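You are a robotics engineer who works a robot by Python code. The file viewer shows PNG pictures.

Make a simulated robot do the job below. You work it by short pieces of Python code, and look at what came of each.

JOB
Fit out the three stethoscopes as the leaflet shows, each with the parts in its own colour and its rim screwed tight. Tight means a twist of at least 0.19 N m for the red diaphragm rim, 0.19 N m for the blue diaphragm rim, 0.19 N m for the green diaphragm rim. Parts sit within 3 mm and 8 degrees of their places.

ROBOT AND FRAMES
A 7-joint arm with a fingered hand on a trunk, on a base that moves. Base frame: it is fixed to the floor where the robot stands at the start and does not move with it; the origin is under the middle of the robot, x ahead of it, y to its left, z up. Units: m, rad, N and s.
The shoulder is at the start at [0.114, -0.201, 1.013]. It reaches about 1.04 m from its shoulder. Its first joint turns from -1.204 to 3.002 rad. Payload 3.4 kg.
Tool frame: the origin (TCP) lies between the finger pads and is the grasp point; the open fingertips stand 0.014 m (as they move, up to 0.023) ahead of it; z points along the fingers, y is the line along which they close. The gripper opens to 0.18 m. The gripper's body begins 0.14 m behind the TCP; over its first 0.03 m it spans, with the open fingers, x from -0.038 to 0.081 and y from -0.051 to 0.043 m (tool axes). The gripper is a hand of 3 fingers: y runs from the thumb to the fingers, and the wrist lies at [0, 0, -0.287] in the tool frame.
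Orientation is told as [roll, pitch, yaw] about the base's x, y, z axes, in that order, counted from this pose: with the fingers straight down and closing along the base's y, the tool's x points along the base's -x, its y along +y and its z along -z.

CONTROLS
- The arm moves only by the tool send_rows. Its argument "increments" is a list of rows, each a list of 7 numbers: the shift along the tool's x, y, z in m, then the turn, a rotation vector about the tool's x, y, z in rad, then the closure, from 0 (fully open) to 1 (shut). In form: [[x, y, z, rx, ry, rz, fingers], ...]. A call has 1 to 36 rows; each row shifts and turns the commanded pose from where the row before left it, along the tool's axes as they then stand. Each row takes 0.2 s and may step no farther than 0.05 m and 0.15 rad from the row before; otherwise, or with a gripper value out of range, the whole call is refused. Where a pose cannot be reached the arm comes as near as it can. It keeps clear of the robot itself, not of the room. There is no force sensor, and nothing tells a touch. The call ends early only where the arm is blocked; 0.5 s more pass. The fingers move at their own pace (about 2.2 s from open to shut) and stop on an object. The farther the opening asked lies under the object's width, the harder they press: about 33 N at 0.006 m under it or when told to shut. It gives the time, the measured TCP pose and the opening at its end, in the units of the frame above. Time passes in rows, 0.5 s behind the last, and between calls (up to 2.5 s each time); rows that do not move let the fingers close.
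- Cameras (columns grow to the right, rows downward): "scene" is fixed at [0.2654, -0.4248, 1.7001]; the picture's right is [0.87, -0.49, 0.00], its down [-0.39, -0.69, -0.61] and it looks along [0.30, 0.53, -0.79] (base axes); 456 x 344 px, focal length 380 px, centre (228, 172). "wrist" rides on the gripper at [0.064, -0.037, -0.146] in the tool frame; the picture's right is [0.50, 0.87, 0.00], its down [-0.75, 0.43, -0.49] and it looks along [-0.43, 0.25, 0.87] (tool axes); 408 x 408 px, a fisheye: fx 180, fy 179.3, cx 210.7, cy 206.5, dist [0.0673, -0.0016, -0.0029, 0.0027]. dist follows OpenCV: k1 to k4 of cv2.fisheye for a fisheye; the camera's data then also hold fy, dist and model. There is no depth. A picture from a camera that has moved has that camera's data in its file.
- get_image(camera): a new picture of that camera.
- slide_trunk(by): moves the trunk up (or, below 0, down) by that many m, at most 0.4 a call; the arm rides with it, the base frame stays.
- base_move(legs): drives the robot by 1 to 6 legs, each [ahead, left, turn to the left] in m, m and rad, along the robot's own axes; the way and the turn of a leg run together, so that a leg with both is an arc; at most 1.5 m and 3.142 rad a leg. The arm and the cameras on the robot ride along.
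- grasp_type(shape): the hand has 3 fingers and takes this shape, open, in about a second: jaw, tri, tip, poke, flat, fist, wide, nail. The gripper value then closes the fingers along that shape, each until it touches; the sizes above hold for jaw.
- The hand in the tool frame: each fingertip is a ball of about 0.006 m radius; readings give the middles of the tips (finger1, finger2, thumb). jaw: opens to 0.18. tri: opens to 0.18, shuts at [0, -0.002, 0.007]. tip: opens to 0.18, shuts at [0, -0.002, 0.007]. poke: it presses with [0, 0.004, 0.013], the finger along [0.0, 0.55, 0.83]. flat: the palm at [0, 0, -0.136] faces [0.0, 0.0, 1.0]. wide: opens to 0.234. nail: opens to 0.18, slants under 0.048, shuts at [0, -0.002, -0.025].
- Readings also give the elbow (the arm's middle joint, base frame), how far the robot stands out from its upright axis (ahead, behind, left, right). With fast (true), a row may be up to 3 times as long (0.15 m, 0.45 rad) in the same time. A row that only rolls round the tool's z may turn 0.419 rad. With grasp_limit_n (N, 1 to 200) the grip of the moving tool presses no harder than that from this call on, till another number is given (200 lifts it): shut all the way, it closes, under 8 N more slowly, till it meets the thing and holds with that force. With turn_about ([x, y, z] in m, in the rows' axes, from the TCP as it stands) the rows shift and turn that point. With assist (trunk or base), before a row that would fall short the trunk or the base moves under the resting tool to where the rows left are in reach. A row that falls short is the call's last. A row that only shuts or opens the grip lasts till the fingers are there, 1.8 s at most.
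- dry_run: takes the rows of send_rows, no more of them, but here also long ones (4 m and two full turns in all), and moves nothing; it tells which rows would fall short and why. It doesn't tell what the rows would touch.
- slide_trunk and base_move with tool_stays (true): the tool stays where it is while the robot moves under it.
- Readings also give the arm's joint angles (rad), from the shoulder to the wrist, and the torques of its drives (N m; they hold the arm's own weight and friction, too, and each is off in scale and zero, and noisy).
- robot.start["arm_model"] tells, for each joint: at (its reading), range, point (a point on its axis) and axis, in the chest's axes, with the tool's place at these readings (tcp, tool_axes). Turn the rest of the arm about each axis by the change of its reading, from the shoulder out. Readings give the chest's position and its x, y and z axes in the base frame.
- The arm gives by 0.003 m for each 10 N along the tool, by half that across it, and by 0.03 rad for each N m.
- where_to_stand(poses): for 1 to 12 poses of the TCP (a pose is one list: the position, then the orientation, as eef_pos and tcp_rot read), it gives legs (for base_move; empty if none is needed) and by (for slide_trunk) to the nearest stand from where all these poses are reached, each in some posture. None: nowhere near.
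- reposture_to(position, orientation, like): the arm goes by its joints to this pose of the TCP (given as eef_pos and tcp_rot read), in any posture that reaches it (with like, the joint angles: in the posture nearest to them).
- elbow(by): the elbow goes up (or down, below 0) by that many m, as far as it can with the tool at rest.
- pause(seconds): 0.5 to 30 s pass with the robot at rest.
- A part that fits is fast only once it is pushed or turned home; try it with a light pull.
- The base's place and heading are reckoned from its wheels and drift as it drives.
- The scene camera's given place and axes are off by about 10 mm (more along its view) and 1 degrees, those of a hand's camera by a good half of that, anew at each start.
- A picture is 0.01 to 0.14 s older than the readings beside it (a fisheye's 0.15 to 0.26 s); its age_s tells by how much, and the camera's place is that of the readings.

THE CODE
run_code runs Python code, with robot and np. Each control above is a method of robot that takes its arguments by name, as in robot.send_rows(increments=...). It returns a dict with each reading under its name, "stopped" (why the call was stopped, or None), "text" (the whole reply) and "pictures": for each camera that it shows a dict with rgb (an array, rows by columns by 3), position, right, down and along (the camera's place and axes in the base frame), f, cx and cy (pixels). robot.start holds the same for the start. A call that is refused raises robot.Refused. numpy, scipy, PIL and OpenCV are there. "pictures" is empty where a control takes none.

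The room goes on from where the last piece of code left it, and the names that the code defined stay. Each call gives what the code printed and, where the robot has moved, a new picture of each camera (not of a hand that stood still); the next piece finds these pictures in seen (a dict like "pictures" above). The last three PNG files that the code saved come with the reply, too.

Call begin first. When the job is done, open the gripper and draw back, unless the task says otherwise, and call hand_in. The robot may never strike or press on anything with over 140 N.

Request:
begin()

```text
The code runs in /workdir/runs/start0.
t: 0.0
eef_pos: [0.4327, -0.298, 1.0579]
tcp_rot: [0.001, 0.002, 0.0]
gripper_width: 0.1802
shape: jaw
fingertips: [[0.0833, 0.048, 0.0073], [-0.0828, 0.0483, 0.0066], [-0.0002, -0.0965, 0.0072]]
joint angles: [2.964, 1.103, -1.977, 1.805, -0.983, 2.009, 2.306]
joint torques: [11.74, -11.23, 6.82, -4.61, 0.77, -0.04, 0.02]
elbow: [0.2208, -0.5294, 1.1836]
trunk travel left (down, up): [-0.125, 0.417]
robot x, y, heading: [0.0027, -0.0004, 0.007]
stands out: [0.534, 0.255, 0.236, 0.617]
chest position: [0.0994, -0.0051, 1.0184]
chest axes: [[0.9471, 0.0017, -0.321], [0.0, 1.0, 0.0052], [0.321, -0.0049, 0.9471]]
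at 0 s; pictures: scene, wrist
```

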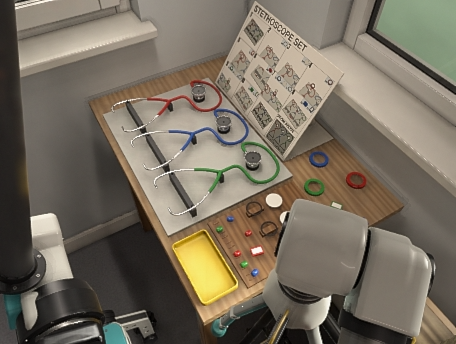

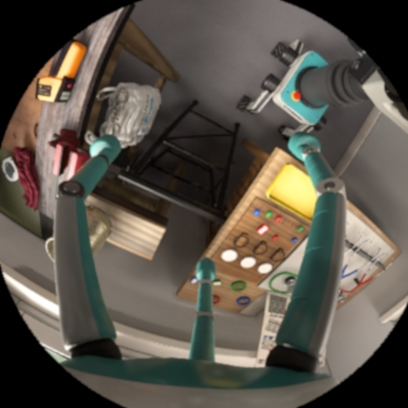

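```python
import numpy as np, cv2, json
from PIL import Image
print(robot.start.keys())
for k,v in robot.start.items():
    if k not in('pictures','text'): print(k, v)
for k,p in robot.start['pictures'].items():
    print(k,{a:b for a,b in p.items() if a!='rgb'})
def up(rgb,s,name,box=None):
    if box: rgb=rgb[box[1]:box[3],box[0]:box[2]]
    im=cv2.resize(rgb,None,fx=s,fy=s,interpolation=cv2.INTER_CUBIC)
    Image.fromarray(im).save(name)
up(robot.start['pictures']['scene']['rgb'],3,'s.png')
up(robot.start['pictures']['wrist']['rgb'],3,'w.png')
up(robot.start['pictures']['scene']['rgb'],7,'l.png',(200,0,360,170))
```

```text
dict_keys(['stopped', 'text', 't', 'eef_pos', 'tcp_rot', 'gripper_width', 'shape', 'fingertips', 'joint angles', 'joint torques', 'elbow', 'trunk travel left (down, up)', 'robot x, y, heading', 'stands out', 'chest position', 'chest axes', 'pictures', 'arm_model'])
stopped None
t 0.0
eef_pos [0.4327, -0.298, 1.0579]
tcp_rot [0.001, 0.002, 0.0]
gripper_width 0.1802
shape jaw
fingertips [[0.0833, 0.048, 0.0073], [-0.0828, 0.0483, 0.0066], [-0.0002, -0.0965, 0.0072]]
joint angles [2.964, 1.103, -1.977, 1.805, -0.983, 2.009, 2.306]
joint torques [11.74, -11.23, 6.82, -4.61, 0.77, -0.04, 0.02]
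elbow [0.2208, -0.5294, 1.1836]
trunk travel left (down, up) [-0.125, 0.417]
robot x, y, heading [0.0027, -0.0004, 0.007]
stands out [0.534, 0.255, 0.236, 0.617]
chest position [0.0994, -0.0051, 1.0184]
chest axes [[0.9471, 0.0017, -0.321], [0.0, 1.0, 0.0052], [0.321, -0.0049, 0.9471]]
arm_model {'at': [2.96305, 1.1034, -1.97693, 1.8038, -0.98297, 2.00922, 2.30541], 'range': [[-1.15192, 2.96706], [-0.40143, 2.56563], [-2.56563, 2.56563], [0.03491, 2.51327], [-2.86234, 2.86234], [-2.00713, 2.00713], [-3.00197, 3.00197]], 'point': [[0.0157, -0.1208, 0.0003], [0.0156, -0.1957, 0.0006], [0.0244, -0.2985, 0.0524], [0.0622, -0.525, 0.1967], [0.1254, -0.4803, 0.2859], [0.2042, -0.2835, 0.4193], [0.222, -0.284, 0.3673]], 'axis': [[-0.0017, -1.0, 0.0049], [0.9848, -0.0025, -0.1738], [0.0768, -0.8907, 0.4481], [-0.8431, 0.1819, 0.506], [0.5001, 0.6111, 0.6136], [-0.632, 0.7419, -0.2238], [0.3236, -0.0097, -0.9461]], 'slides': [False, False, False, False, False, False, False], 'tcp': [0.2972, -0.2863, 0.1476], 'tool_axes': [[-0.9462, -0.0001, -0.3237], [0.003, 1.0, -0.0092], [0.3236, -0.0097, -0.9461]]}
scene {'position': array([ 0.2654, -0.4248,  1.7001]), 'right': array([ 0.8705, -0.4922,  0.    ]), 'down': array([-0.3891, -0.6882, -0.6124]), 'along': array([ 0.3014,  0.5331, -0.7906]), 'f': 379.5, 'cx': 228.0, 'cy': 172.0, 'age_s': 0.125}
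wrist {'position': array([ 0.3679, -0.3338,  1.2021]), 'right': array([-0.5013,  0.8653,  0.0025]), 'down': array([0.7535, 0.4351, 0.4926]), 'along': array([ 0.4252,  0.2488, -0.8703]), 'f': 180.0, 'cx': 210.7, 'cy': 206.5, 'fy': 179.3, 'dist': array([ 0.0673, -0.0016, -0.0029,  0.0027]), 'model': 'fisheye', 'age_s': 0.189}
at 0 s; pictures: s.png, w.png, l.png
```

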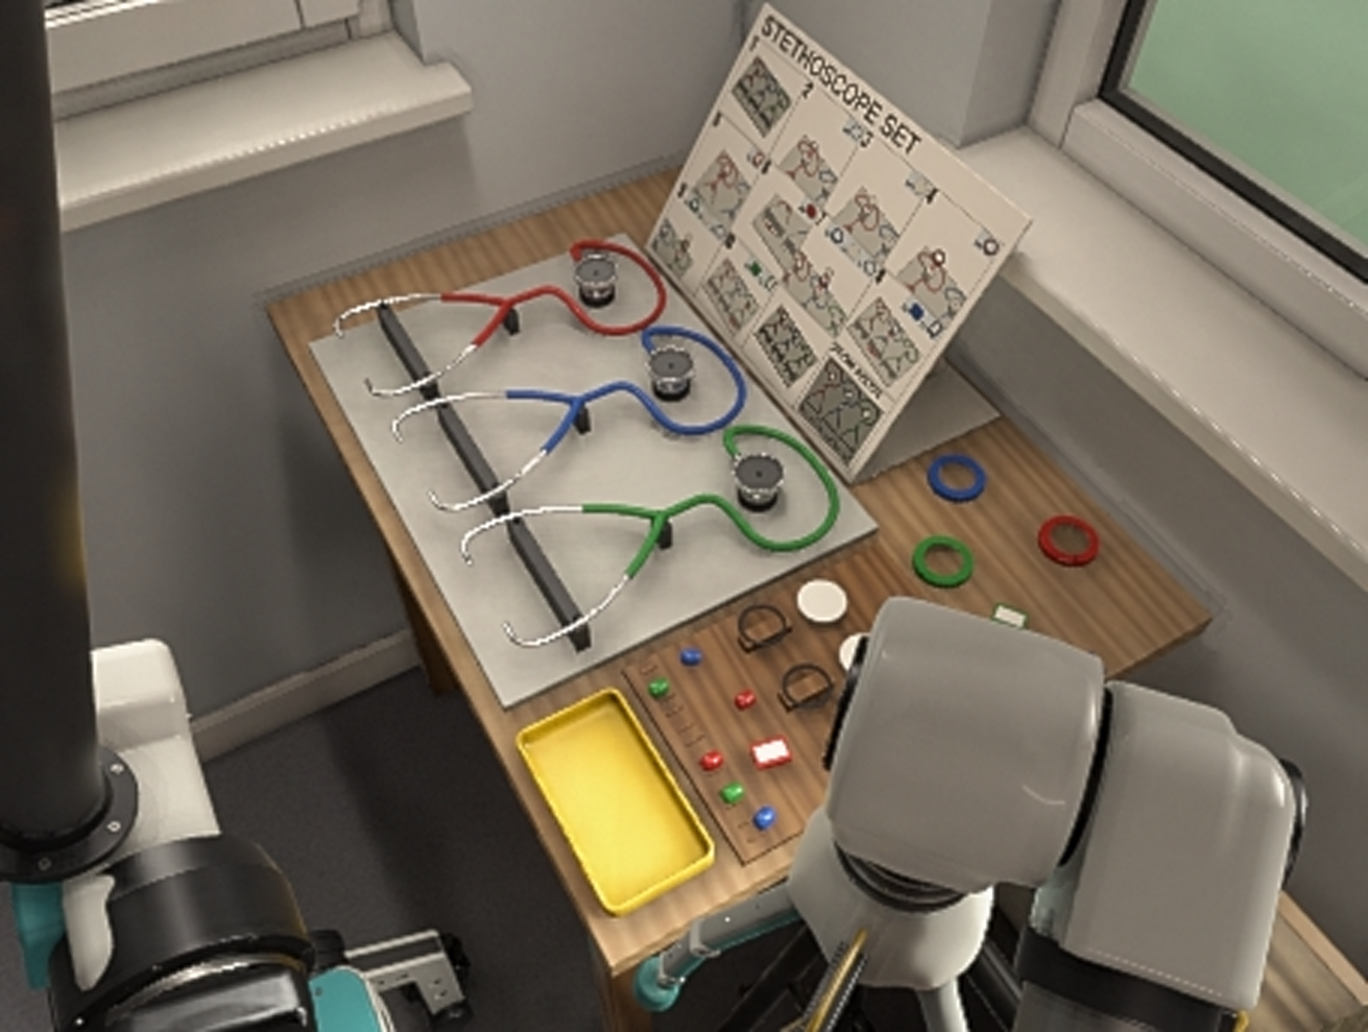

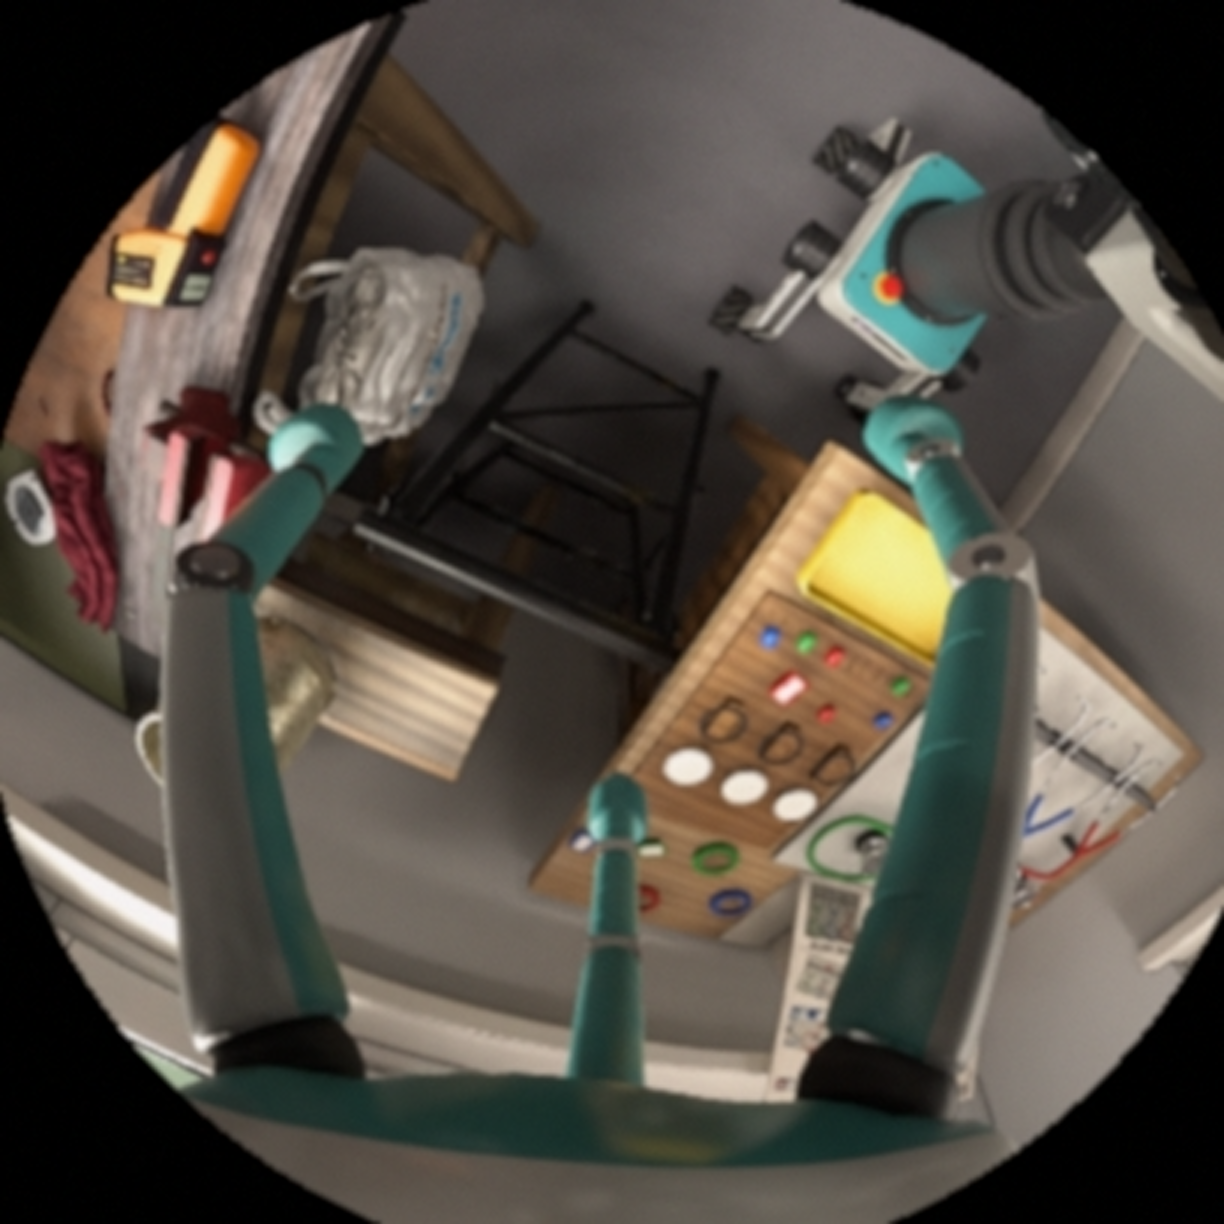

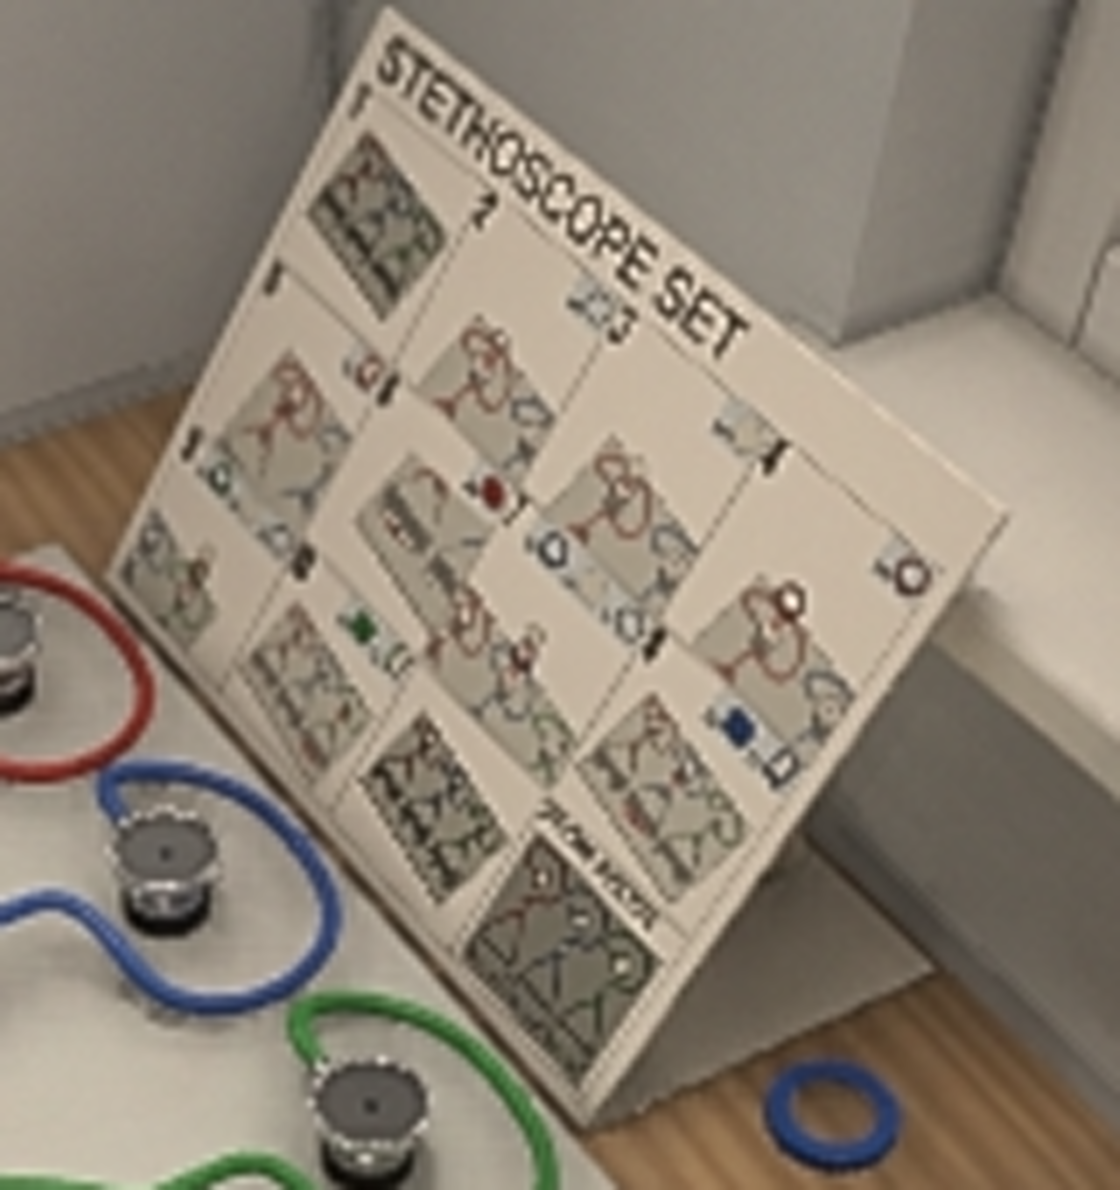

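```python
from scipy.spatial.transform import Rotation as Rot
import pickle
R0=np.array([[-1,0,0],[0,1,0],[0,0,-1.]])
def rpy2R(r): return Rot.from_euler('xyz',r).as_matrix()@R0
def R2rpy(R): return Rot.from_matrix(R@R0.T).as_euler('xyz')
def camR(p): return np.array([p['right'],p['down'],p['along']]).T
def ray(p,uv):
    uv=np.asarray(uv,float)
    if p.get('model')=='fisheye':
        x=(uv[...,0]-p['cx'])/p['f']; y=(uv[...,1]-p['cy'])/p['fy']
        td=np.hypot(x,y)+1e-12; k=p['dist']; t=td.copy()
        for _ in range(12):
            f=t*(1+k[0]*t**2+k[1]*t**4+k[2]*t**6+k[3]*t**8)-td
            df=1+3*k[0]*t**2+5*k[1]*t**4+7*k[2]*t**6+9*k[3]*t**8
            t=t-f/df
        d=np.stack([np.sin(t)*x/td,np.sin(t)*y/td,np.cos(t)],-1)
    else:
        d=np.stack([(uv[...,0]-p['cx'])/p['f'],(uv[...,1]-p['cy'])/p['f'],np.ones(uv.shape[:-1])],-1)
        d/=np.linalg.norm(d,axis=-1,keepdims=True)
    return d@camR(p).T
def proj(p,X):
    X=np.asarray(X,float); c=(X-p['position'])@camR(p)
    if p.get('model')=='fisheye':
        r=np.hypot(c[...,0],c[...,1])+1e-12; t=np.arctan2(r,c[...,2]); k=p['dist']
        td=t*(1+k[0]*t**2+k[1]*t**4+k[2]*t**6+k[3]*t**8)
        return np.stack([p['cx']+p['f']*td*c[...,0]/r,p['cy']+p['fy']*td*c[...,1]/r],-1)
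    return np.stack([p['cx']+p['f']*c[...,0]/c[...,2],p['cy']+p['f']*c[...,1]/c[...,2]],-1)
def onz(p,uv,z):
    d=ray(p,uv); s=(z-p['position'][2])/d[...,2]
    return p['position']+d*s[...,None]
def tri(obs):
    A=np.zeros((3,3));b=np.zeros(3)
    for p,uv in obs:
        d=ray(p,uv);M=np.eye(3)-np.outer(d,d);A+=M;b+=M@p['position']
    X=np.linalg.solve(A,b)
    return X,[np.round(proj(p,X)-np.array(uv),1) for p,uv in obs]
np.set_printoptions(precision=4,suppress=True,linewidth=160)
S0=robot.start['pictures']['scene'];W0=robot.start['pictures']['wrist']
pairs={'bluering':((957,477),(731,902)),'greenring':((943,560),(716,857)),'disc':((822,601),(795,805)),'redtag':((771,752),(789,688)),'bluetip':((765,818),(770,637)),'greentip':((658,687),(901,686)),'corner':((610,972),(833,443)),'corner2':((1212,622),(530,884)),'corner3':((266,305),(1200,757))}
for k,(a,b) in pairs.items():
    print(k,tri([(S0,np.array(a)/3-.33),(W0,np.array(b)/3-.33)]))
```

```text
bluering (array([0.8479, 0.0775, 0.8336]), [array([-3.3, -0.7]), array([-2.5,  0.4])])
greenring (array([0.7769, 0.004 , 0.8308]), [array([-3. , -0.8]), array([-2.4,  0.3])])
disc (array([0.6428, 0.0055, 0.8556]), [array([-1.8, -0.1]), array([-1.6,  0.5])])
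redtag (array([ 0.5239, -0.1029,  0.8689]), [array([-0.8, -0.1]), array([-0.8,  0.2])])
bluetip (array([ 0.4887, -0.1514,  0.8799]), [array([-0.3, -0.2]), array([-0.4, -0.1])])
greentip (array([0.4801, 0.0016, 0.85  ]), [array([-0.1, -0.1]), array([-0.1, -0.1])])
corner (array([ 0.348 , -0.1621,  0.781 ]), [array([ 0.6, -2.7]), array([-0.7, -2.4])])
corner2 (array([ 0.963 , -0.1566,  0.8122]), [array([-4.8, -3.4]), array([-3.8, -1. ])])
corner3 (array([0.3313, 0.6838, 0.8086]), [array([-1.2,  0.7]), array([-0.5,  0.8])])
at 0 s; pictures: none, as the robot has not moved
```

```python
for z in (0.78,0.80,0.82):
    print(z)
    for k,a in {'LBL':(648,245),'LBR':(851,478),'c1':(610,972),'c2':(1212,622),'c3':(266,305),'b1':(503,708),'b2':(878,527),'b3':(310,343),'b4':(624,233),'stand':(1000,415)}.items():
        print('  ',k,onz(S0,np.array(a)/3-.33,z))
for k,a in {'TL':(767,5),'TR':(1032,220)}.items():
    for z in (1.0,1.05,1.1,1.15): print(k,onz(S0,np.array(a)/3-.33,z))
print(robot.where_to_stand(poses=[[0.65,0.5,0.9,0,0,0],[0.45,0.55,0.86,0,0,0],[0.87,-0.05,0.82,0,0,0],[0.5,-0.1,0.82,0,0,0]]))
```

```text
0.78
   LBL [0.7882 0.5941 0.78  ]
   LBR [0.7934 0.1549 0.78  ]
   c1 [ 0.3441 -0.1667  0.78  ]
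   c2 [ 0.9915 -0.1622  0.78  ]
   c3 [0.3381 0.7208 0.78  ]
   b1 [0.3653 0.0864 0.78  ]
   b2 [0.7804 0.088  0.78  ]
   b3 [0.3633 0.6318 0.78  ]
   b4 [0.7729 0.6299 0.78  ]
   stand [0.9871 0.1487 0.78  ]
0.8
   LBL [0.7768 0.572  0.8   ]
   LBR [0.7819 0.1423 0.8   ]
   c1 [ 0.3424 -0.1723  0.8   ]
   c2 [ 0.9757 -0.1679  0.8   ]
   c3 [0.3366 0.6959 0.8   ]
   b1 [0.3631 0.0753 0.8   ]
   b2 [0.7692 0.0768 0.8   ]
   b3 [0.3611 0.6088 0.8   ]
   b4 [0.7619 0.607  0.8   ]
   stand [0.9714 0.1362 0.8   ]
0.82
   LBL [0.7655 0.5498 0.82  ]
   LBR [0.7705 0.1297 0.82  ]
   c1 [ 0.3407 -0.1779  0.82  ]
   c2 [ 0.9599 -0.1736  0.82  ]
   c3 [0.335 0.671 0.82 ]
   b1 [0.3609 0.0642 0.82  ]
   b2 [0.758  0.0657 0.82  ]
   b3 [0.359  0.5858 0.82  ]
   b4 [0.7509 0.584  0.82  ]
   stand [0.9558 0.1237 0.82  ]
TL [0.998 0.672 1.   ]
TL [0.9456 0.5937 1.05  ]
TL [0.8933 0.5153 1.1   ]
TL [0.841 0.437 1.15 ]
TR [1.007  0.1996 1.    ]
TR [0.954 0.155 1.05 ]
TR [0.9011 0.1104 1.1   ]
TR [0.8481 0.0658 1.15  ]
{'stopped': None, 'text': 'legs: [[0.225, 0.3, 0.0]]\nby: 0.0', 'legs': [[0.225, 0.3, 0.0]], 'by': 0.0, 'pictures': {}}
at 0 s; pictures: scene, wrist
```

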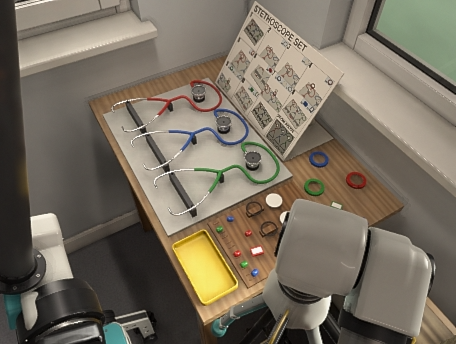

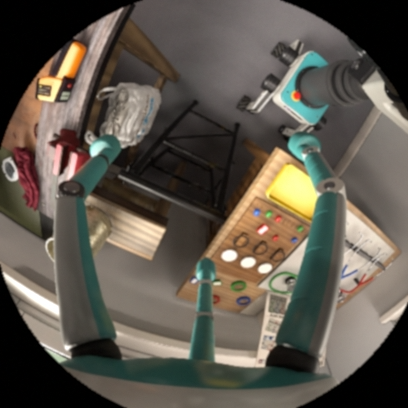

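```python
for k,a in {'castR':(725,312),'castL':(850,395),'wheelR':(812,248),'rearR':(835,150),'tleg':(738,425),'chair1':(586,305),'chair2':(713,373),'skirt':(1135,335),'skirt2':(1015,520)}.items():
    print(k,onz(W0,np.array(a)/3-.33,0.02))
for k,a in {'cast':(455,975),'tlegL':(440,690),'skirt':(200,745),'skirt2':(410,675)}.items():
    print(k,onz(S0,np.array(a)/3-.33,0.0))
AM=robot.start['arm_model']
Q0=np.array(AM['at']);PT=np.array(AM['point']);AX=np.array(AM['axis']);AX/=np.linalg.norm(AX,axis=1,keepdims=True);RNG=np.array(AM['range'])
TA=np.array(AM['tool_axes']).T
def fk_chest(q,full=False):
    R=np.eye(3);t=np.zeros(3);pts=[];axs=[]
    for i in range(7):
        pts.append(R@PT[i]+t);axs.append(R@AX[i])
        Ri=Rot.from_rotvec(AX[i]*(q[i]-Q0[i])).as_matrix()
        t=t+R@(PT[i]-Ri@PT[i]);R=R@Ri
    p=R@np.array(AM['tcp'])+t
    return (p,R@TA,np.array(pts),np.array(axs)) if full else (p,R@TA)
def fk(q,st,full=False):
    C=np.array(st['chest axes']).T;c=np.array(st['chest position'])
    o=fk_chest(q,True)
    if full: return C@o[0]+c,C@o[1],o[2]@C.T+c,o[3]@C.T
    return C@o[0]+c,C@o[1]
print(fk(robot.start['joint angles'],robot.start,True))
```

```text
castR [ 0.2203 -0.1982  0.02  ]
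castL [0.2129 0.1304 0.02  ]
wheelR [ 0.0025 -0.1194  0.02  ]
rearR [-0.208  -0.1923  0.02  ]
tleg [ 0.4084 -0.044   0.02  ]
chair1 [ 0.3532 -0.4496  0.02  ]
chair2 [ 0.3425 -0.1511  0.02  ]
skirt [-0.4316  0.6969  0.02  ]
skirt2 [0.1808 0.7199 0.02  ]
cast [0.2146 0.1583 0.    ]
tlegL [0.3711 0.6034 0.    ]
skirt [-0.0089  0.7014  0.    ]
skirt2 [0.3375 0.6557 0.    ]
(array([ 0.428 , -0.2914,  1.0614]), array([[-1.0001, -0.0006,  0.0036],
       [-0.0006,  1.    , -0.0055],
       [-0.0037, -0.0055, -1.    ]]), array([[ 0.1144, -0.1259,  1.013 ],
       [ 0.1144, -0.2008,  1.0129],
       [ 0.1393, -0.3038,  1.0587],
       [ 0.2214, -0.5309,  1.1822],
       [ 0.3098, -0.4863,  1.2467],
       [ 0.4269, -0.2898,  1.3486],
       [ 0.4271, -0.2901,  1.2936]]), array([[-0.    , -1.    , -0.    ],
       [ 0.8774,  0.    , -0.4799],
       [ 0.2164, -0.8926,  0.3956],
       [-0.6368,  0.1782,  0.7502],
       [ 0.6697,  0.6101,  0.4235],
       [-0.6712,  0.7412, -0.0065],
       [ 0.0036, -0.0055, -1.    ]]))
at 0 s; pictures: none, as the robot has not moved
```

```python
def show(r):
    for k in ('stopped','t','eef_pos','tcp_rot','gripper_width','joint angles','joint torques','elbow','trunk travel left (down, up)','robot x, y, heading','stands out','chest position','chest axes'):
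        if k in r: print(k,r[k])
r=robot.base_move(legs=[[0.0,0.30,0.0]]);show(r)
r=robot.slide_trunk(by=0.15);show(r)
```

```text
stopped None
t 2.9
eef_pos [0.4307, -0.004, 1.0545]
tcp_rot [0.013, 0.003, -0.003]
gripper_width 0.1802
joint angles [2.962, 1.115, -1.977, 1.801, -0.986, 2.014, 2.299]
joint torques [11.61, -13.68, 7.5, -3.62, 0.86, -0.11, 0.02]
elbow [0.2212, -0.2323, 1.1809]
trunk travel left (down, up) [-0.125, 0.417]
robot x, y, heading [-0.0015, 0.3055, -0.004]
stands out [0.534, 0.266, 0.249, 0.625]
chest position [0.0996, 0.293, 1.0182]
chest axes [[0.9471, 0.0017, -0.3211], [0.0019, 0.9999, 0.011], [0.3211, -0.011, 0.947]]
stopped None
t 5.5
eef_pos [0.4314, -0.0002, 1.2064]
tcp_rot [0.006, 0.006, -0.003]
gripper_width 0.1802
joint angles [2.531, 1.023, -1.848, 1.632, -1.084, 2.011, 2.229]
joint torques [15.21, -9.39, 7.72, -3.7, 0.86, -0.07, 0.04]
elbow [0.2008, -0.2096, 1.3349]
trunk travel left (down, up) [-0.275, 0.267]
robot x, y, heading [-0.0014, 0.305, -0.004]
stands out [0.532, 0.266, 0.249, 0.601]
chest position [0.0319, 0.2936, 1.1685]
chest axes [[0.9951, -0.0011, -0.0991], [0.0019, 1.0, 0.0082], [0.099, -0.0084, 0.995]]
at 6 s; pictures: scene, wrist
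```

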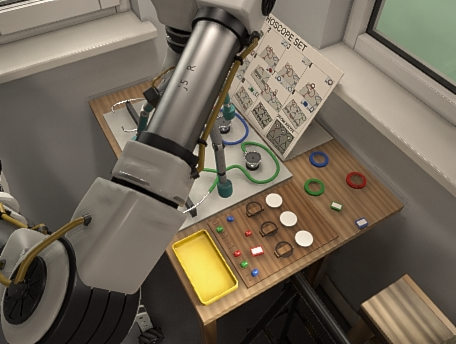

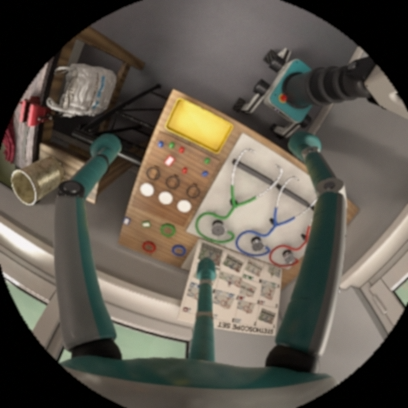

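```python
ST={'r':r,'p':np.array(r['eef_pos']),'R':rpy2R(r['tcp_rot']),'g':0.0}
LOG=[]
def meas(r=None):
    r=r or ST['r']; return np.array(r['eef_pos']),rpy2R(r['tcp_rot'])
def sync(r=None):
    if r is not None: ST['r']=r
    ST['p'],ST['R']=meas()
def mkrows(p0,R0_,wps,step=0.04,astep=0.12):
    rows=[];p=p0.copy();R=R0_.copy()
    for (p1,R1,g) in wps:
        p1=np.array(p1,float);rv=Rot.from_matrix(R.T@R1).as_rotvec()
        n=max(1,int(np.ceil(max(np.linalg.norm(p1-p)/step,np.linalg.norm(rv)/astep)-1e-9)))
        dp=(p1-p)/n;dR=Rot.from_rotvec(rv/n).as_matrix()
        for i in range(n):
            rows.append([*(R.T@dp),*(rv/n),g]);p=p+dp;R=R@dR
    return [[float(x) for x in r_] for r_ in rows]
def Rz(a): return Rot.from_euler('z',a,degrees=True).as_matrix()
def Ry(a): return Rot.from_euler('y',a,degrees=True).as_matrix()
def Rx(a): return Rot.from_euler('x',a,degrees=True).as_matrix()
def brief(r):
    p,R=meas(r)
    print('t',r['t'],'stop',r['stopped'],'p',p,'err mm',np.round((p-ST['p'])*1000,1),'rot err deg',np.round(np.degrees(Rot.from_matrix(R@ST['R'].T).as_rotvec()),2),'w',r['gripper_width'],'q',r['joint angles'])
def path(wps,step=0.04,astep=0.12,quiet=False,**kw):
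    rows=mkrows(ST['p'],ST['R'],wps,step,astep)
    for i in range(0,len(rows),36):
        r=robot.send_rows(increments=rows[i:i+36],**kw);ST['r']=r
        if r['stopped']: break
    ST['p']=np.array(wps[-1][0],float);ST['R']=wps[-1][1].copy();ST['g']=wps[-1][2]
    if not quiet or r['stopped']: brief(r)
    if r['stopped']: print(r['text']);sync()
    return r
def go(p=None,R=None,g=None,**kw):
    return path([(ST['p'] if p is None else p,ST['R'] if R is None else R,ST['g'] if g is None else g)],**kw)
def dry(p,R):
    return robot.dry_run(increments=mkrows(ST['p'],ST['R'],[(p,R,ST['g'])],0.2,0.5))['text']
Rl=Ry(-25)@Rz(-30)@R0
print(Rl)
print(dry([0.62,0.25,1.12],Rl))
```

```text
[[-0.7849  0.4532  0.4226]
 [ 0.5     0.866   0.    ]
 [-0.366   0.2113 -0.9063]]
every row is in reach
fingertips at the last pose, as now bent (base frame): [[0.579, 0.337, 1.095], [0.709, 0.254, 1.157], [0.579, 0.171, 1.095]]
at 6 s; pictures: scene, wrist
```

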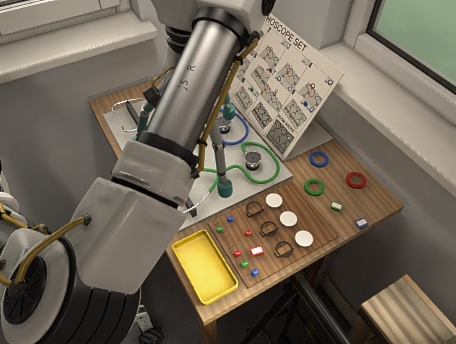

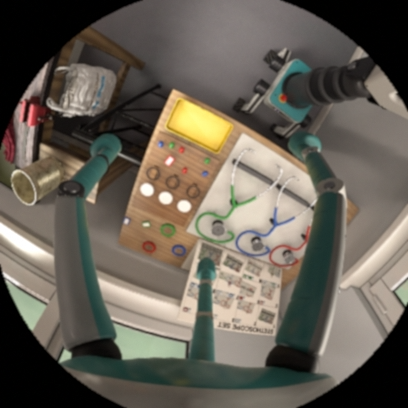

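```python
r=go([0.66,0.28,1.08],Rl)
print(r.keys(), r['pictures'].keys())
PICS={}
def snap(name,cam='wrist',n=1):
    ims=[]
    for i in range(n):
        r=robot.get_image(camera=cam);p=dict(r['pictures'][cam]);ims.append(p['rgb'].astype(np.float32))
    p['rgbf']=np.mean(ims,0);p['rgb']=np.clip(p['rgbf']+.5,0,255).astype(np.uint8)
    if 'eef_pos' in r: p['tp'],p['tR']=meas(r)
    else: p['tp'],p['tR']=meas()
    p['st']={k:v for k,v in ST['r'].items() if k not in('pictures','text')}
    PICS[name]=p;return p
p=snap('a1')
print(robot.get_image(camera='wrist')['text'])
up(p['rgb'][::-1,::-1].copy(),3,'w.png')
```

```text
t 9.0 stop None p [0.6601 0.2854 1.0828] err mm [0.1 5.4 2.8] rot err deg [-0.12 -0.08  0.1 ] w 0.1802 q [2.494, 0.286, -2.299, 1.489, -1.087, 1.044, 3.018]
dict_keys(['stopped', 'text', 't', 'eef_pos', 'tcp_rot', 'gripper_width', 'shape', 'fingertips', 'joint angles', 'joint torques', 'elbow', "joints allow a turn about the tool's z of", 'trunk travel left (down, up)', 'robot x, y, heading', 'stands out', 'chest position', 'chest axes', 'pictures']) dict_keys([])
taken
at 9 s; pictures: scene, wrist, w.png
```

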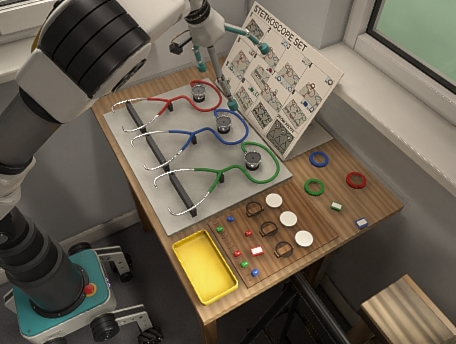

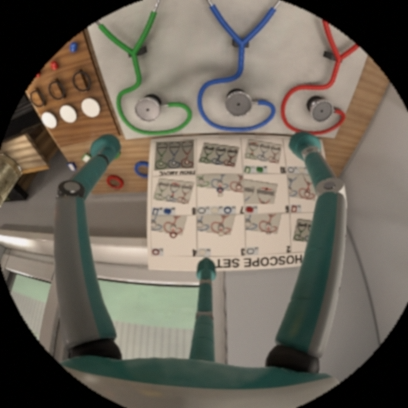

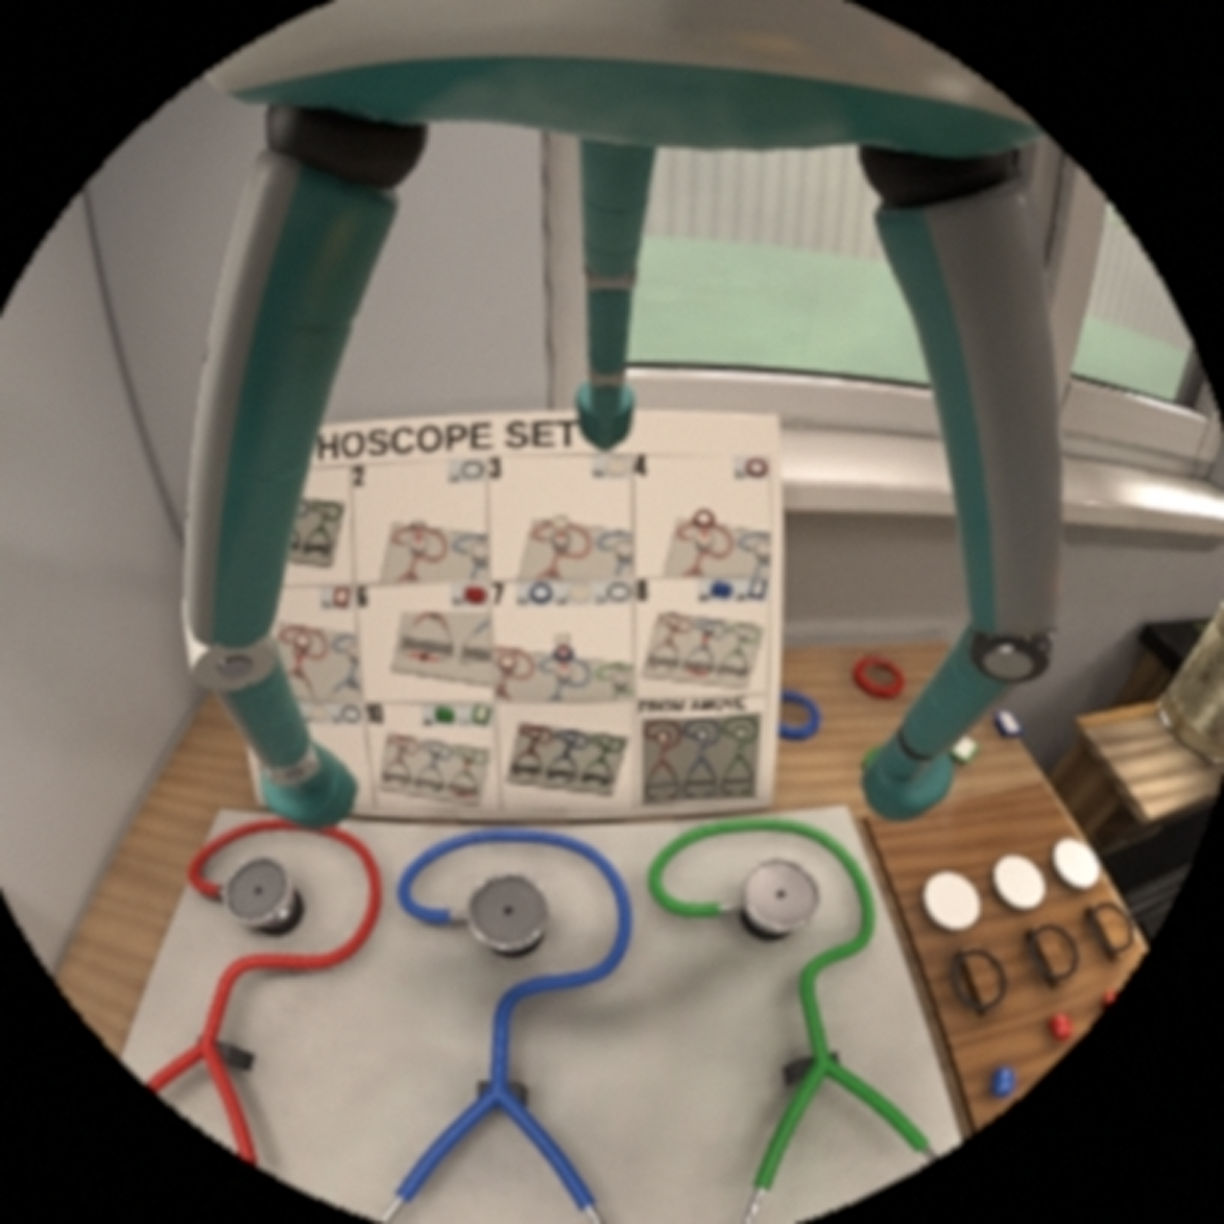

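```python
def unrot(a,s=3): return 407-((np.array(a)+.5)/s-.5)
def uns(a,s=3): return (np.array(a)+.5)/s-.5
A1=PICS['a1']
for k,(a,b) in {'TR':((1032,220),(780,413)),'BR':((851,478),(774,806)),'cpR':((596,271),(258,890)),'cpB':((671,366),(508,910)),'cpG':((759,474),(781,893)),'ringR':((1069,539),(878,675)),'b2':((878,527),(848,807)),'b4':((624,233),(220,812))}.items():
    print(k,tri([(S0,uns(a)),(A1,unrot(b))]))
print(ST['r']["joints allow a turn about the tool's z of"])
```

```text
TR (array([0.9319, 0.1367, 1.0747]), [array([ 0.2, -1.3]), array([-0.6, -1.3])])
BR (array([0.7718, 0.134 , 0.8109]), [array([-0.8,  0.8]), array([0.2, 1.4])])
cpR (array([0.6723, 0.5147, 0.8406]), [array([-1.8,  0.9]), array([-1.1,  3. ])])
cpB (array([0.6748, 0.3362, 0.8424]), [array([-1. ,  0.7]), array([-0.2,  2. ])])
cpG (array([0.677 , 0.1599, 0.848 ]), [array([-0.5,  0.4]), array([0.1, 1. ])])
ringR (array([ 0.9232, -0.0294,  0.8053]), [array([ 0.5, -0.6]), array([-0.1, -0.7])])
b2 (array([0.7618, 0.0701, 0.8112]), [array([-0.2,  0.3]), array([0.1, 0.4])])
b4 (array([0.7785, 0.6521, 0.7565]), [array([-1.1,  1.3]), array([-0. ,  2.1])])
[0.0, -6.109]
at 9 s; pictures: none, as the robot has not moved
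```

```python
LB=np.array([0.772,0.134,0.811]);LU=np.array([0.16,0,0.264]);LH=np.linalg.norm(LU);LU/=LH;LN=np.array([-LU[2],0,LU[0]])
def rect(p,origin,ex,ey,w,h,res,key='rgbf'):
    xs=(np.arange(int(w/res))+.5)*res;ys=(np.arange(int(h/res))+.5)*res
    X=origin+xs[None,:,None]*np.array(ex)+ys[:,None,None]*np.array(ey)
    uv=proj(p,X).astype(np.float32)
    src=p[key] if key in p else p['rgb'].astype(np.float32)
    return cv2.remap(src,uv[...,0],uv[...,1],cv2.INTER_LANCZOS4)
def sharp(im,s,a):
    return im+a*(im-cv2.GaussianBlur(im,(0,0),s))
def save(im,name): Image.fromarray(np.clip(im,0,255).astype(np.uint8)).save(name)
def leafview(p,res=0.0004):
    return rect(p,LB+LU*LH+np.array([0,0.44,0]),[0,-1,0],-LU,0.45,LH+0.01,res)
CAMT=np.array([0.064,-0.037,-0.146])
HP=np.array([[0.09,0.052,0.014],[-0.09,0.052,0.014],[0,-0.103,0.014],[0.09,0.052,-0.06],[-0.09,0.052,-0.06],[0,-0.103,-0.06],[0.09,-0.052,-0.146]])
Rl2=Ry(-55)@Rz(-30)@R0
for y,s in ((0.24,0.2),(0.44,0.2)):
    P=LB+LU*s;P[1]=y;P=P+LN*0.05
    H=P+HP@Rl2.T
    print(P,((H-LB)@LN).min(),H[:,2].min(),dry(P,Rl2))
```

```text
[0.8329 0.24   1.008 ] 0.029175133479883014 0.9573759519656101 would fall short: row 1, 2 (row 1: joint 3, 7 at its end (1 is at the shoulder); short by 0.035 m and 0.105 rad; another posture of the arm reaches the last pose; with assist the robot looks for a place from which the rows are in reach)
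fingertips at the last pose, as now bent (base frame): [[0.811, 0.327, 0.967], [0.893, 0.244, 1.086], [0.811, 0.16, 0.968]]
[0.8329 0.44   1.008 ] 0.029175133479883014 0.9573759519656101 would fall short: row 1, 2 (row 1: joint 3, 7 at its end (1 is at the shoulder); short by 0.051 m and 0.122 rad; another posture of the arm reaches the last pose; with assist the robot looks for a place from which the rows are in reach)
fingertips at the last pose, as now bent (base frame): [[0.811, 0.527, 0.967], [0.893, 0.444, 1.085], [0.811, 0.36, 0.967]]
at 9 s; pictures: scene, wrist
```

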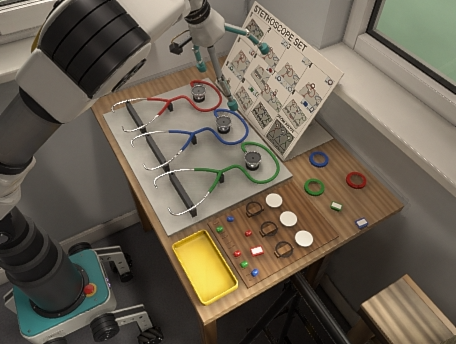

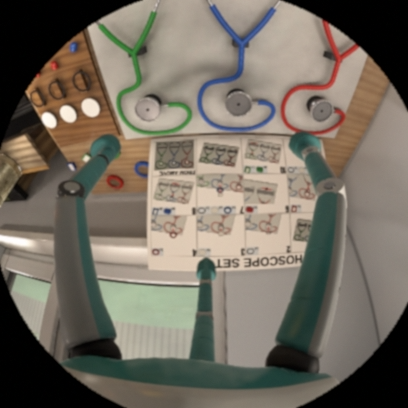

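```python
def ik(p,R,st,q0,n=200,w=0.02,qpref=None):
    q=np.array(q0,float)
    for _ in range(n):
        pp,RR,pts,axs=fk(q,st,True)
        e=np.r_[p-pp,0.3*Rot.from_matrix(R@RR.T).as_rotvec()]
        J=np.vstack([np.cross(axs,pp-pts).T,0.3*axs.T])
        Ji=J.T@np.linalg.inv(J@J.T+1e-4*np.eye(6))
        mid=RNG.mean(1);hw=(RNG[:,1]-RNG[:,0])/2
        g=-((q-mid)/hw)**3/hw if qpref is None else (qpref-q)
        dq=Ji@e+(np.eye(7)-Ji@J)@g*w*5
        q=np.clip(q+np.clip(dq,-.2,.2),RNG[:,0],RNG[:,1])
    pp,RR,pts,axs=fk(q,st,True)
    return q,np.linalg.norm(p-pp),np.linalg.norm(Rot.from_matrix(R@RR.T).as_rotvec()),pts[3]
r=path([([0.66,0.28,1.08],Ry(-25)@Rz(60)@R0,0),([0.66,0.28,1.08],Ry(-25)@Rz(150)@R0,0)])
Rl2=Ry(-55)@Rz(150)@R0
for y,s in ((0.24,0.2),(0.44,0.2)):
    P=LB+LU*s;P[1]=y;P=P+LN*0.05
    H=P+HP@Rl2.T
    print(P,((H-LB)@LN).min(),H[:,2].min(),dry(P,Rl2))
```

```text
t 15.9 stop None p [0.6598 0.2828 1.0833] err mm [-0.2  2.8  3.3] rot err deg [-0.15 -0.13  0.13] w 0.1802 q [2.306, 0.389, -2.0, 1.477, -1.346, 1.246, -0.042]
[0.8329 0.24   1.008 ] 0.032604711023563056 0.9147800456625825 every row is in reach
fingertips at the last pose, as now bent (base frame): [[0.866, 0.161, 1.047], [0.784, 0.243, 0.928], [0.866, 0.327, 1.046]]
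[0.8329 0.44   1.008 ] 0.032604711023563056 0.9147800456625825 every row is in reach
fingertips at the last pose, as now bent (base frame): [[0.866, 0.361, 1.046], [0.784, 0.443, 0.928], [0.866, 0.527, 1.046]]
at 16 s; pictures: scene, wrist
```

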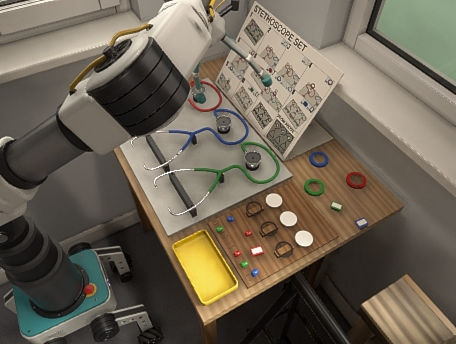

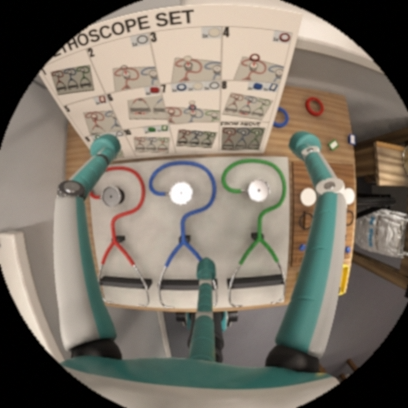

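```python
def LP(y,s,d):
    P=LB+LU*s+LN*d;P[1]=y;return P
go(LP(0.29,0.2,0.10),Rl2)
go(LP(0.29,0.19,0.06),Rl2)
p=snap('l1',n=4)
save(leafview(p),'l1.png')
```

```text
t 17.4 stop None p [0.7889 0.294  1.04  ] err mm [-1.2  4.   6.1] rot err deg [ 0.04 -0.23 -0.08] w 0.1802 q [2.244, 0.267, -2.166, 1.527, -2.018, 0.908, 0.487]
t 18.5 stop None p [0.8188 0.2936 1.0097] err mm [-0.4  3.6  5.1] rot err deg [ 0.01 -0.21 -0.24] w 0.1802 q [2.171, 0.23, -2.189, 1.422, -2.044, 0.853, 0.473]
at 18 s; pictures: scene, wrist, l1.png
```

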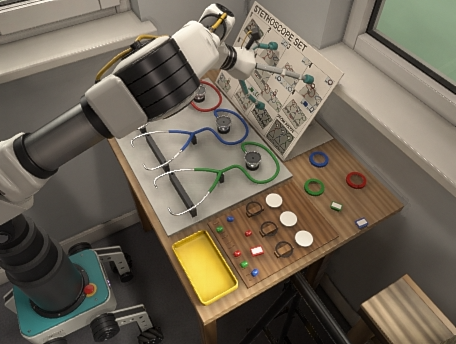

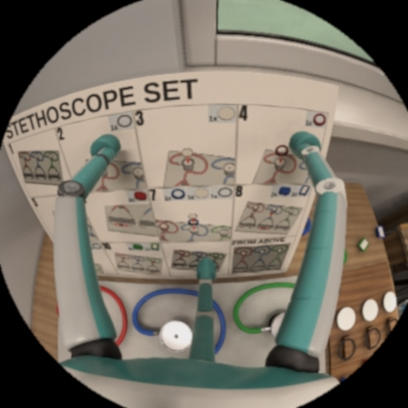

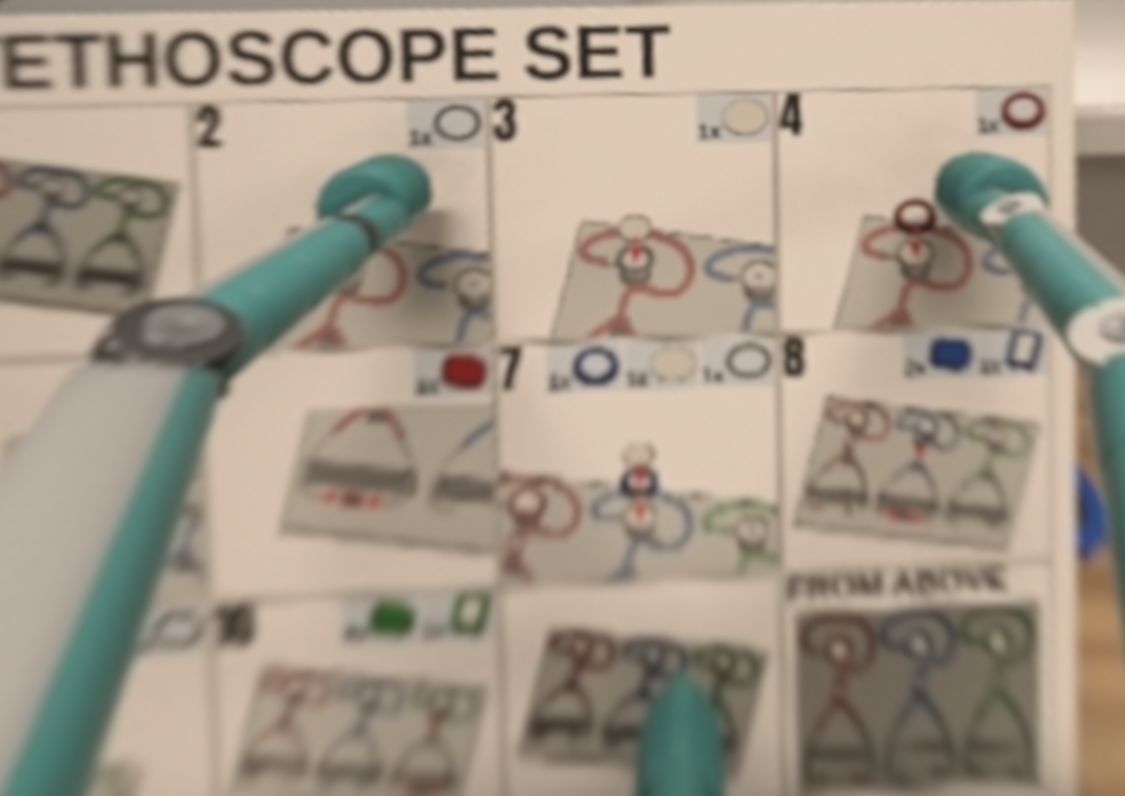

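```python
go(LP(0.29,0.19,0.09),Rl2)
r=go(g=1.0);print(r['fingertips'])
p=snap('shut',n=2);up(p['rgb'],3,'w.png')
```

```text
t 19.4 stop None p [0.7925 0.293  1.0242] err mm [-1.   3.   4.1] rot err deg [ 0.04 -0.23 -0.08] w 0.1802 q [2.22, 0.258, -2.176, 1.522, -2.049, 0.899, 0.513]
t 25.0 stop None p [0.7927 0.2928 1.0241] err mm [-0.8  2.8  4. ] rot err deg [ 0.01 -0.21 -0.12] w 0.0065 q [2.22, 0.258, -2.176, 1.52, -2.047, 0.899, 0.511]
[[0.0129, 0.0079, 0.0084], [-0.0122, 0.007, 0.0079], [0.0003, -0.0059, 0.0082]]
at 25 s; pictures: scene, wrist, w.png
```

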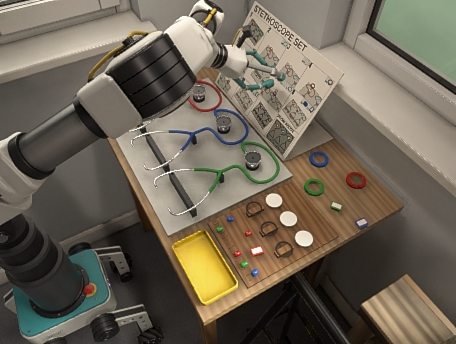

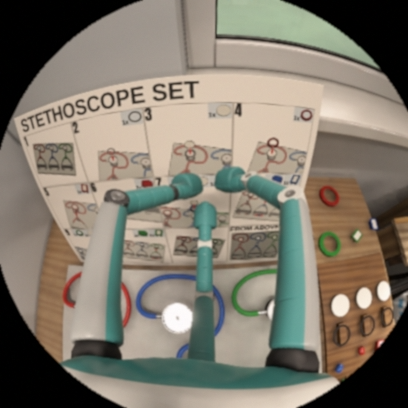

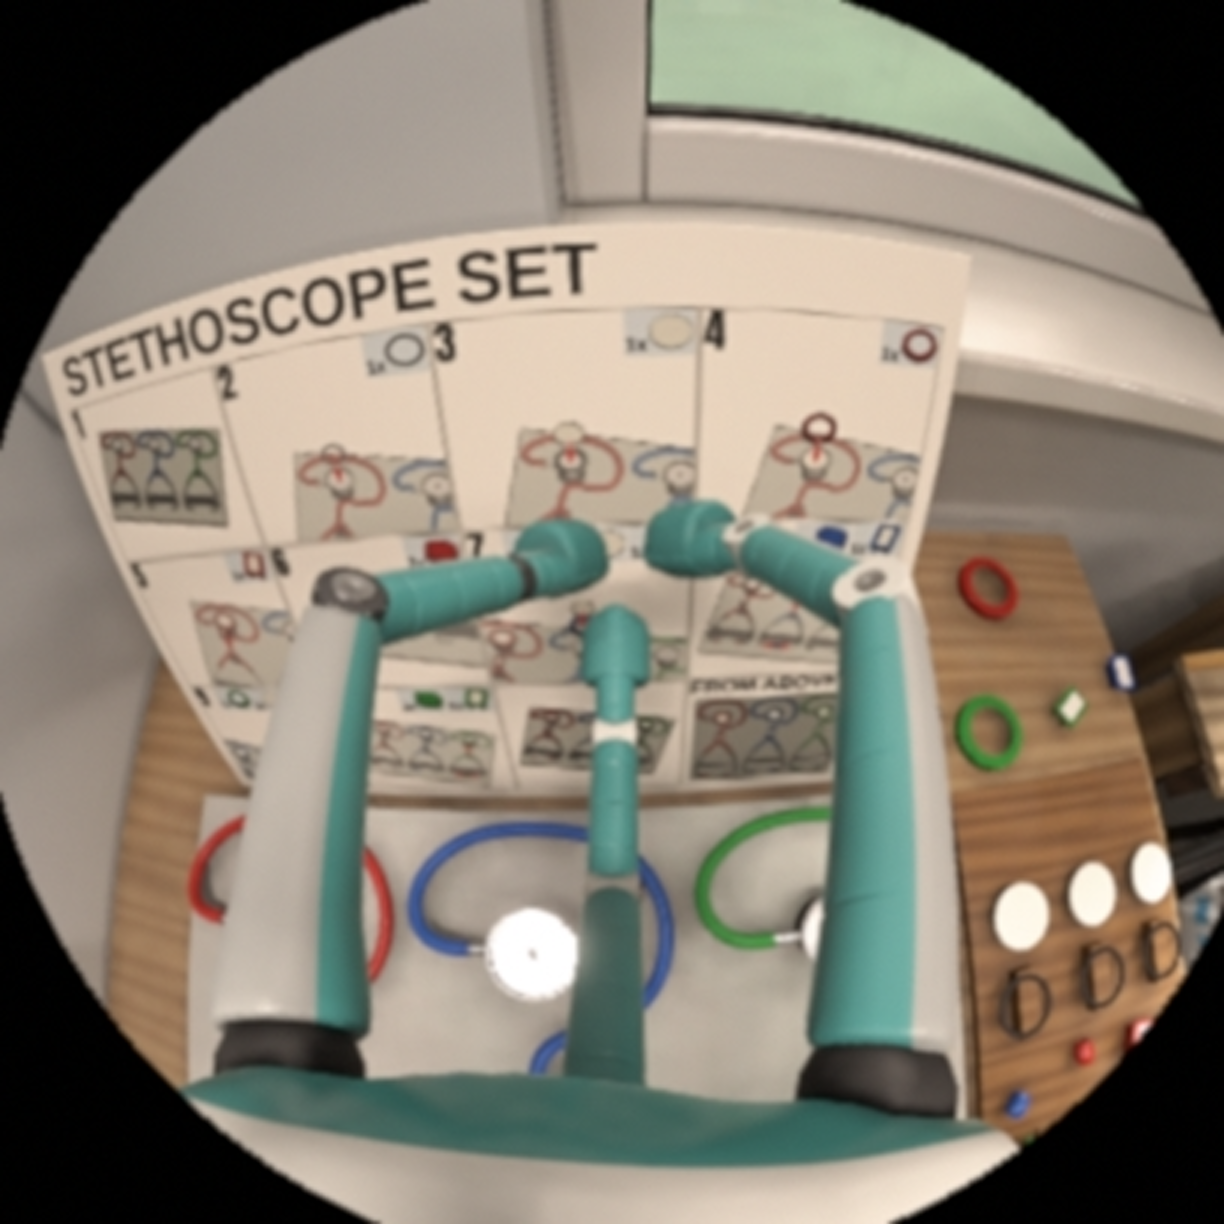

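```python
Rl3=Ry(-22)@Rz(150)@R0
OFF=np.array([0,-0.003,-0.004])
print(dry(LP(0.50,0.06,0.04)+OFF,Rl3))
path([(LP(0.40,0.13,0.08),Rl3,1),(LP(0.50,0.09,0.06)+OFF,Rl3,1)])
go(LP(0.50,0.06,0.04)+OFF)
p=snap('l5',n=4)
def panel(p,y,s,w=0.15,h=0.13,res=0.00015):
    return rect(p,LP(y+w/2,s+h/2,0),[0,-1,0],-LU,w,h,res)
save(sharp(panel(p,0.50,0.14),6,1.2),'l1.png')
```

```text
every row is in reach
fingertips at the last pose, as now bent (base frame): [[0.779, 0.488, 0.876], [0.76, 0.5, 0.869], [0.774, 0.504, 0.875]]
t 28.1 stop None p [0.7678 0.5007 0.9191] err mm [0.5 3.7 4. ] rot err deg [-0.12 -0.17 -0.22] w 0.0 q [1.812, -0.318, -1.976, 0.41, -1.367, 1.23, -0.305]
t 29.1 stop None p [0.7679 0.4994 0.8827] err mm [-1.   2.4  3.7] rot err deg [-0.22 -0.11 -0.25] w 0.0 q [1.759, -0.319, -1.995, 0.41, -1.388, 1.185, -0.291]
at 29 s; pictures: scene, wrist, l1.png
```

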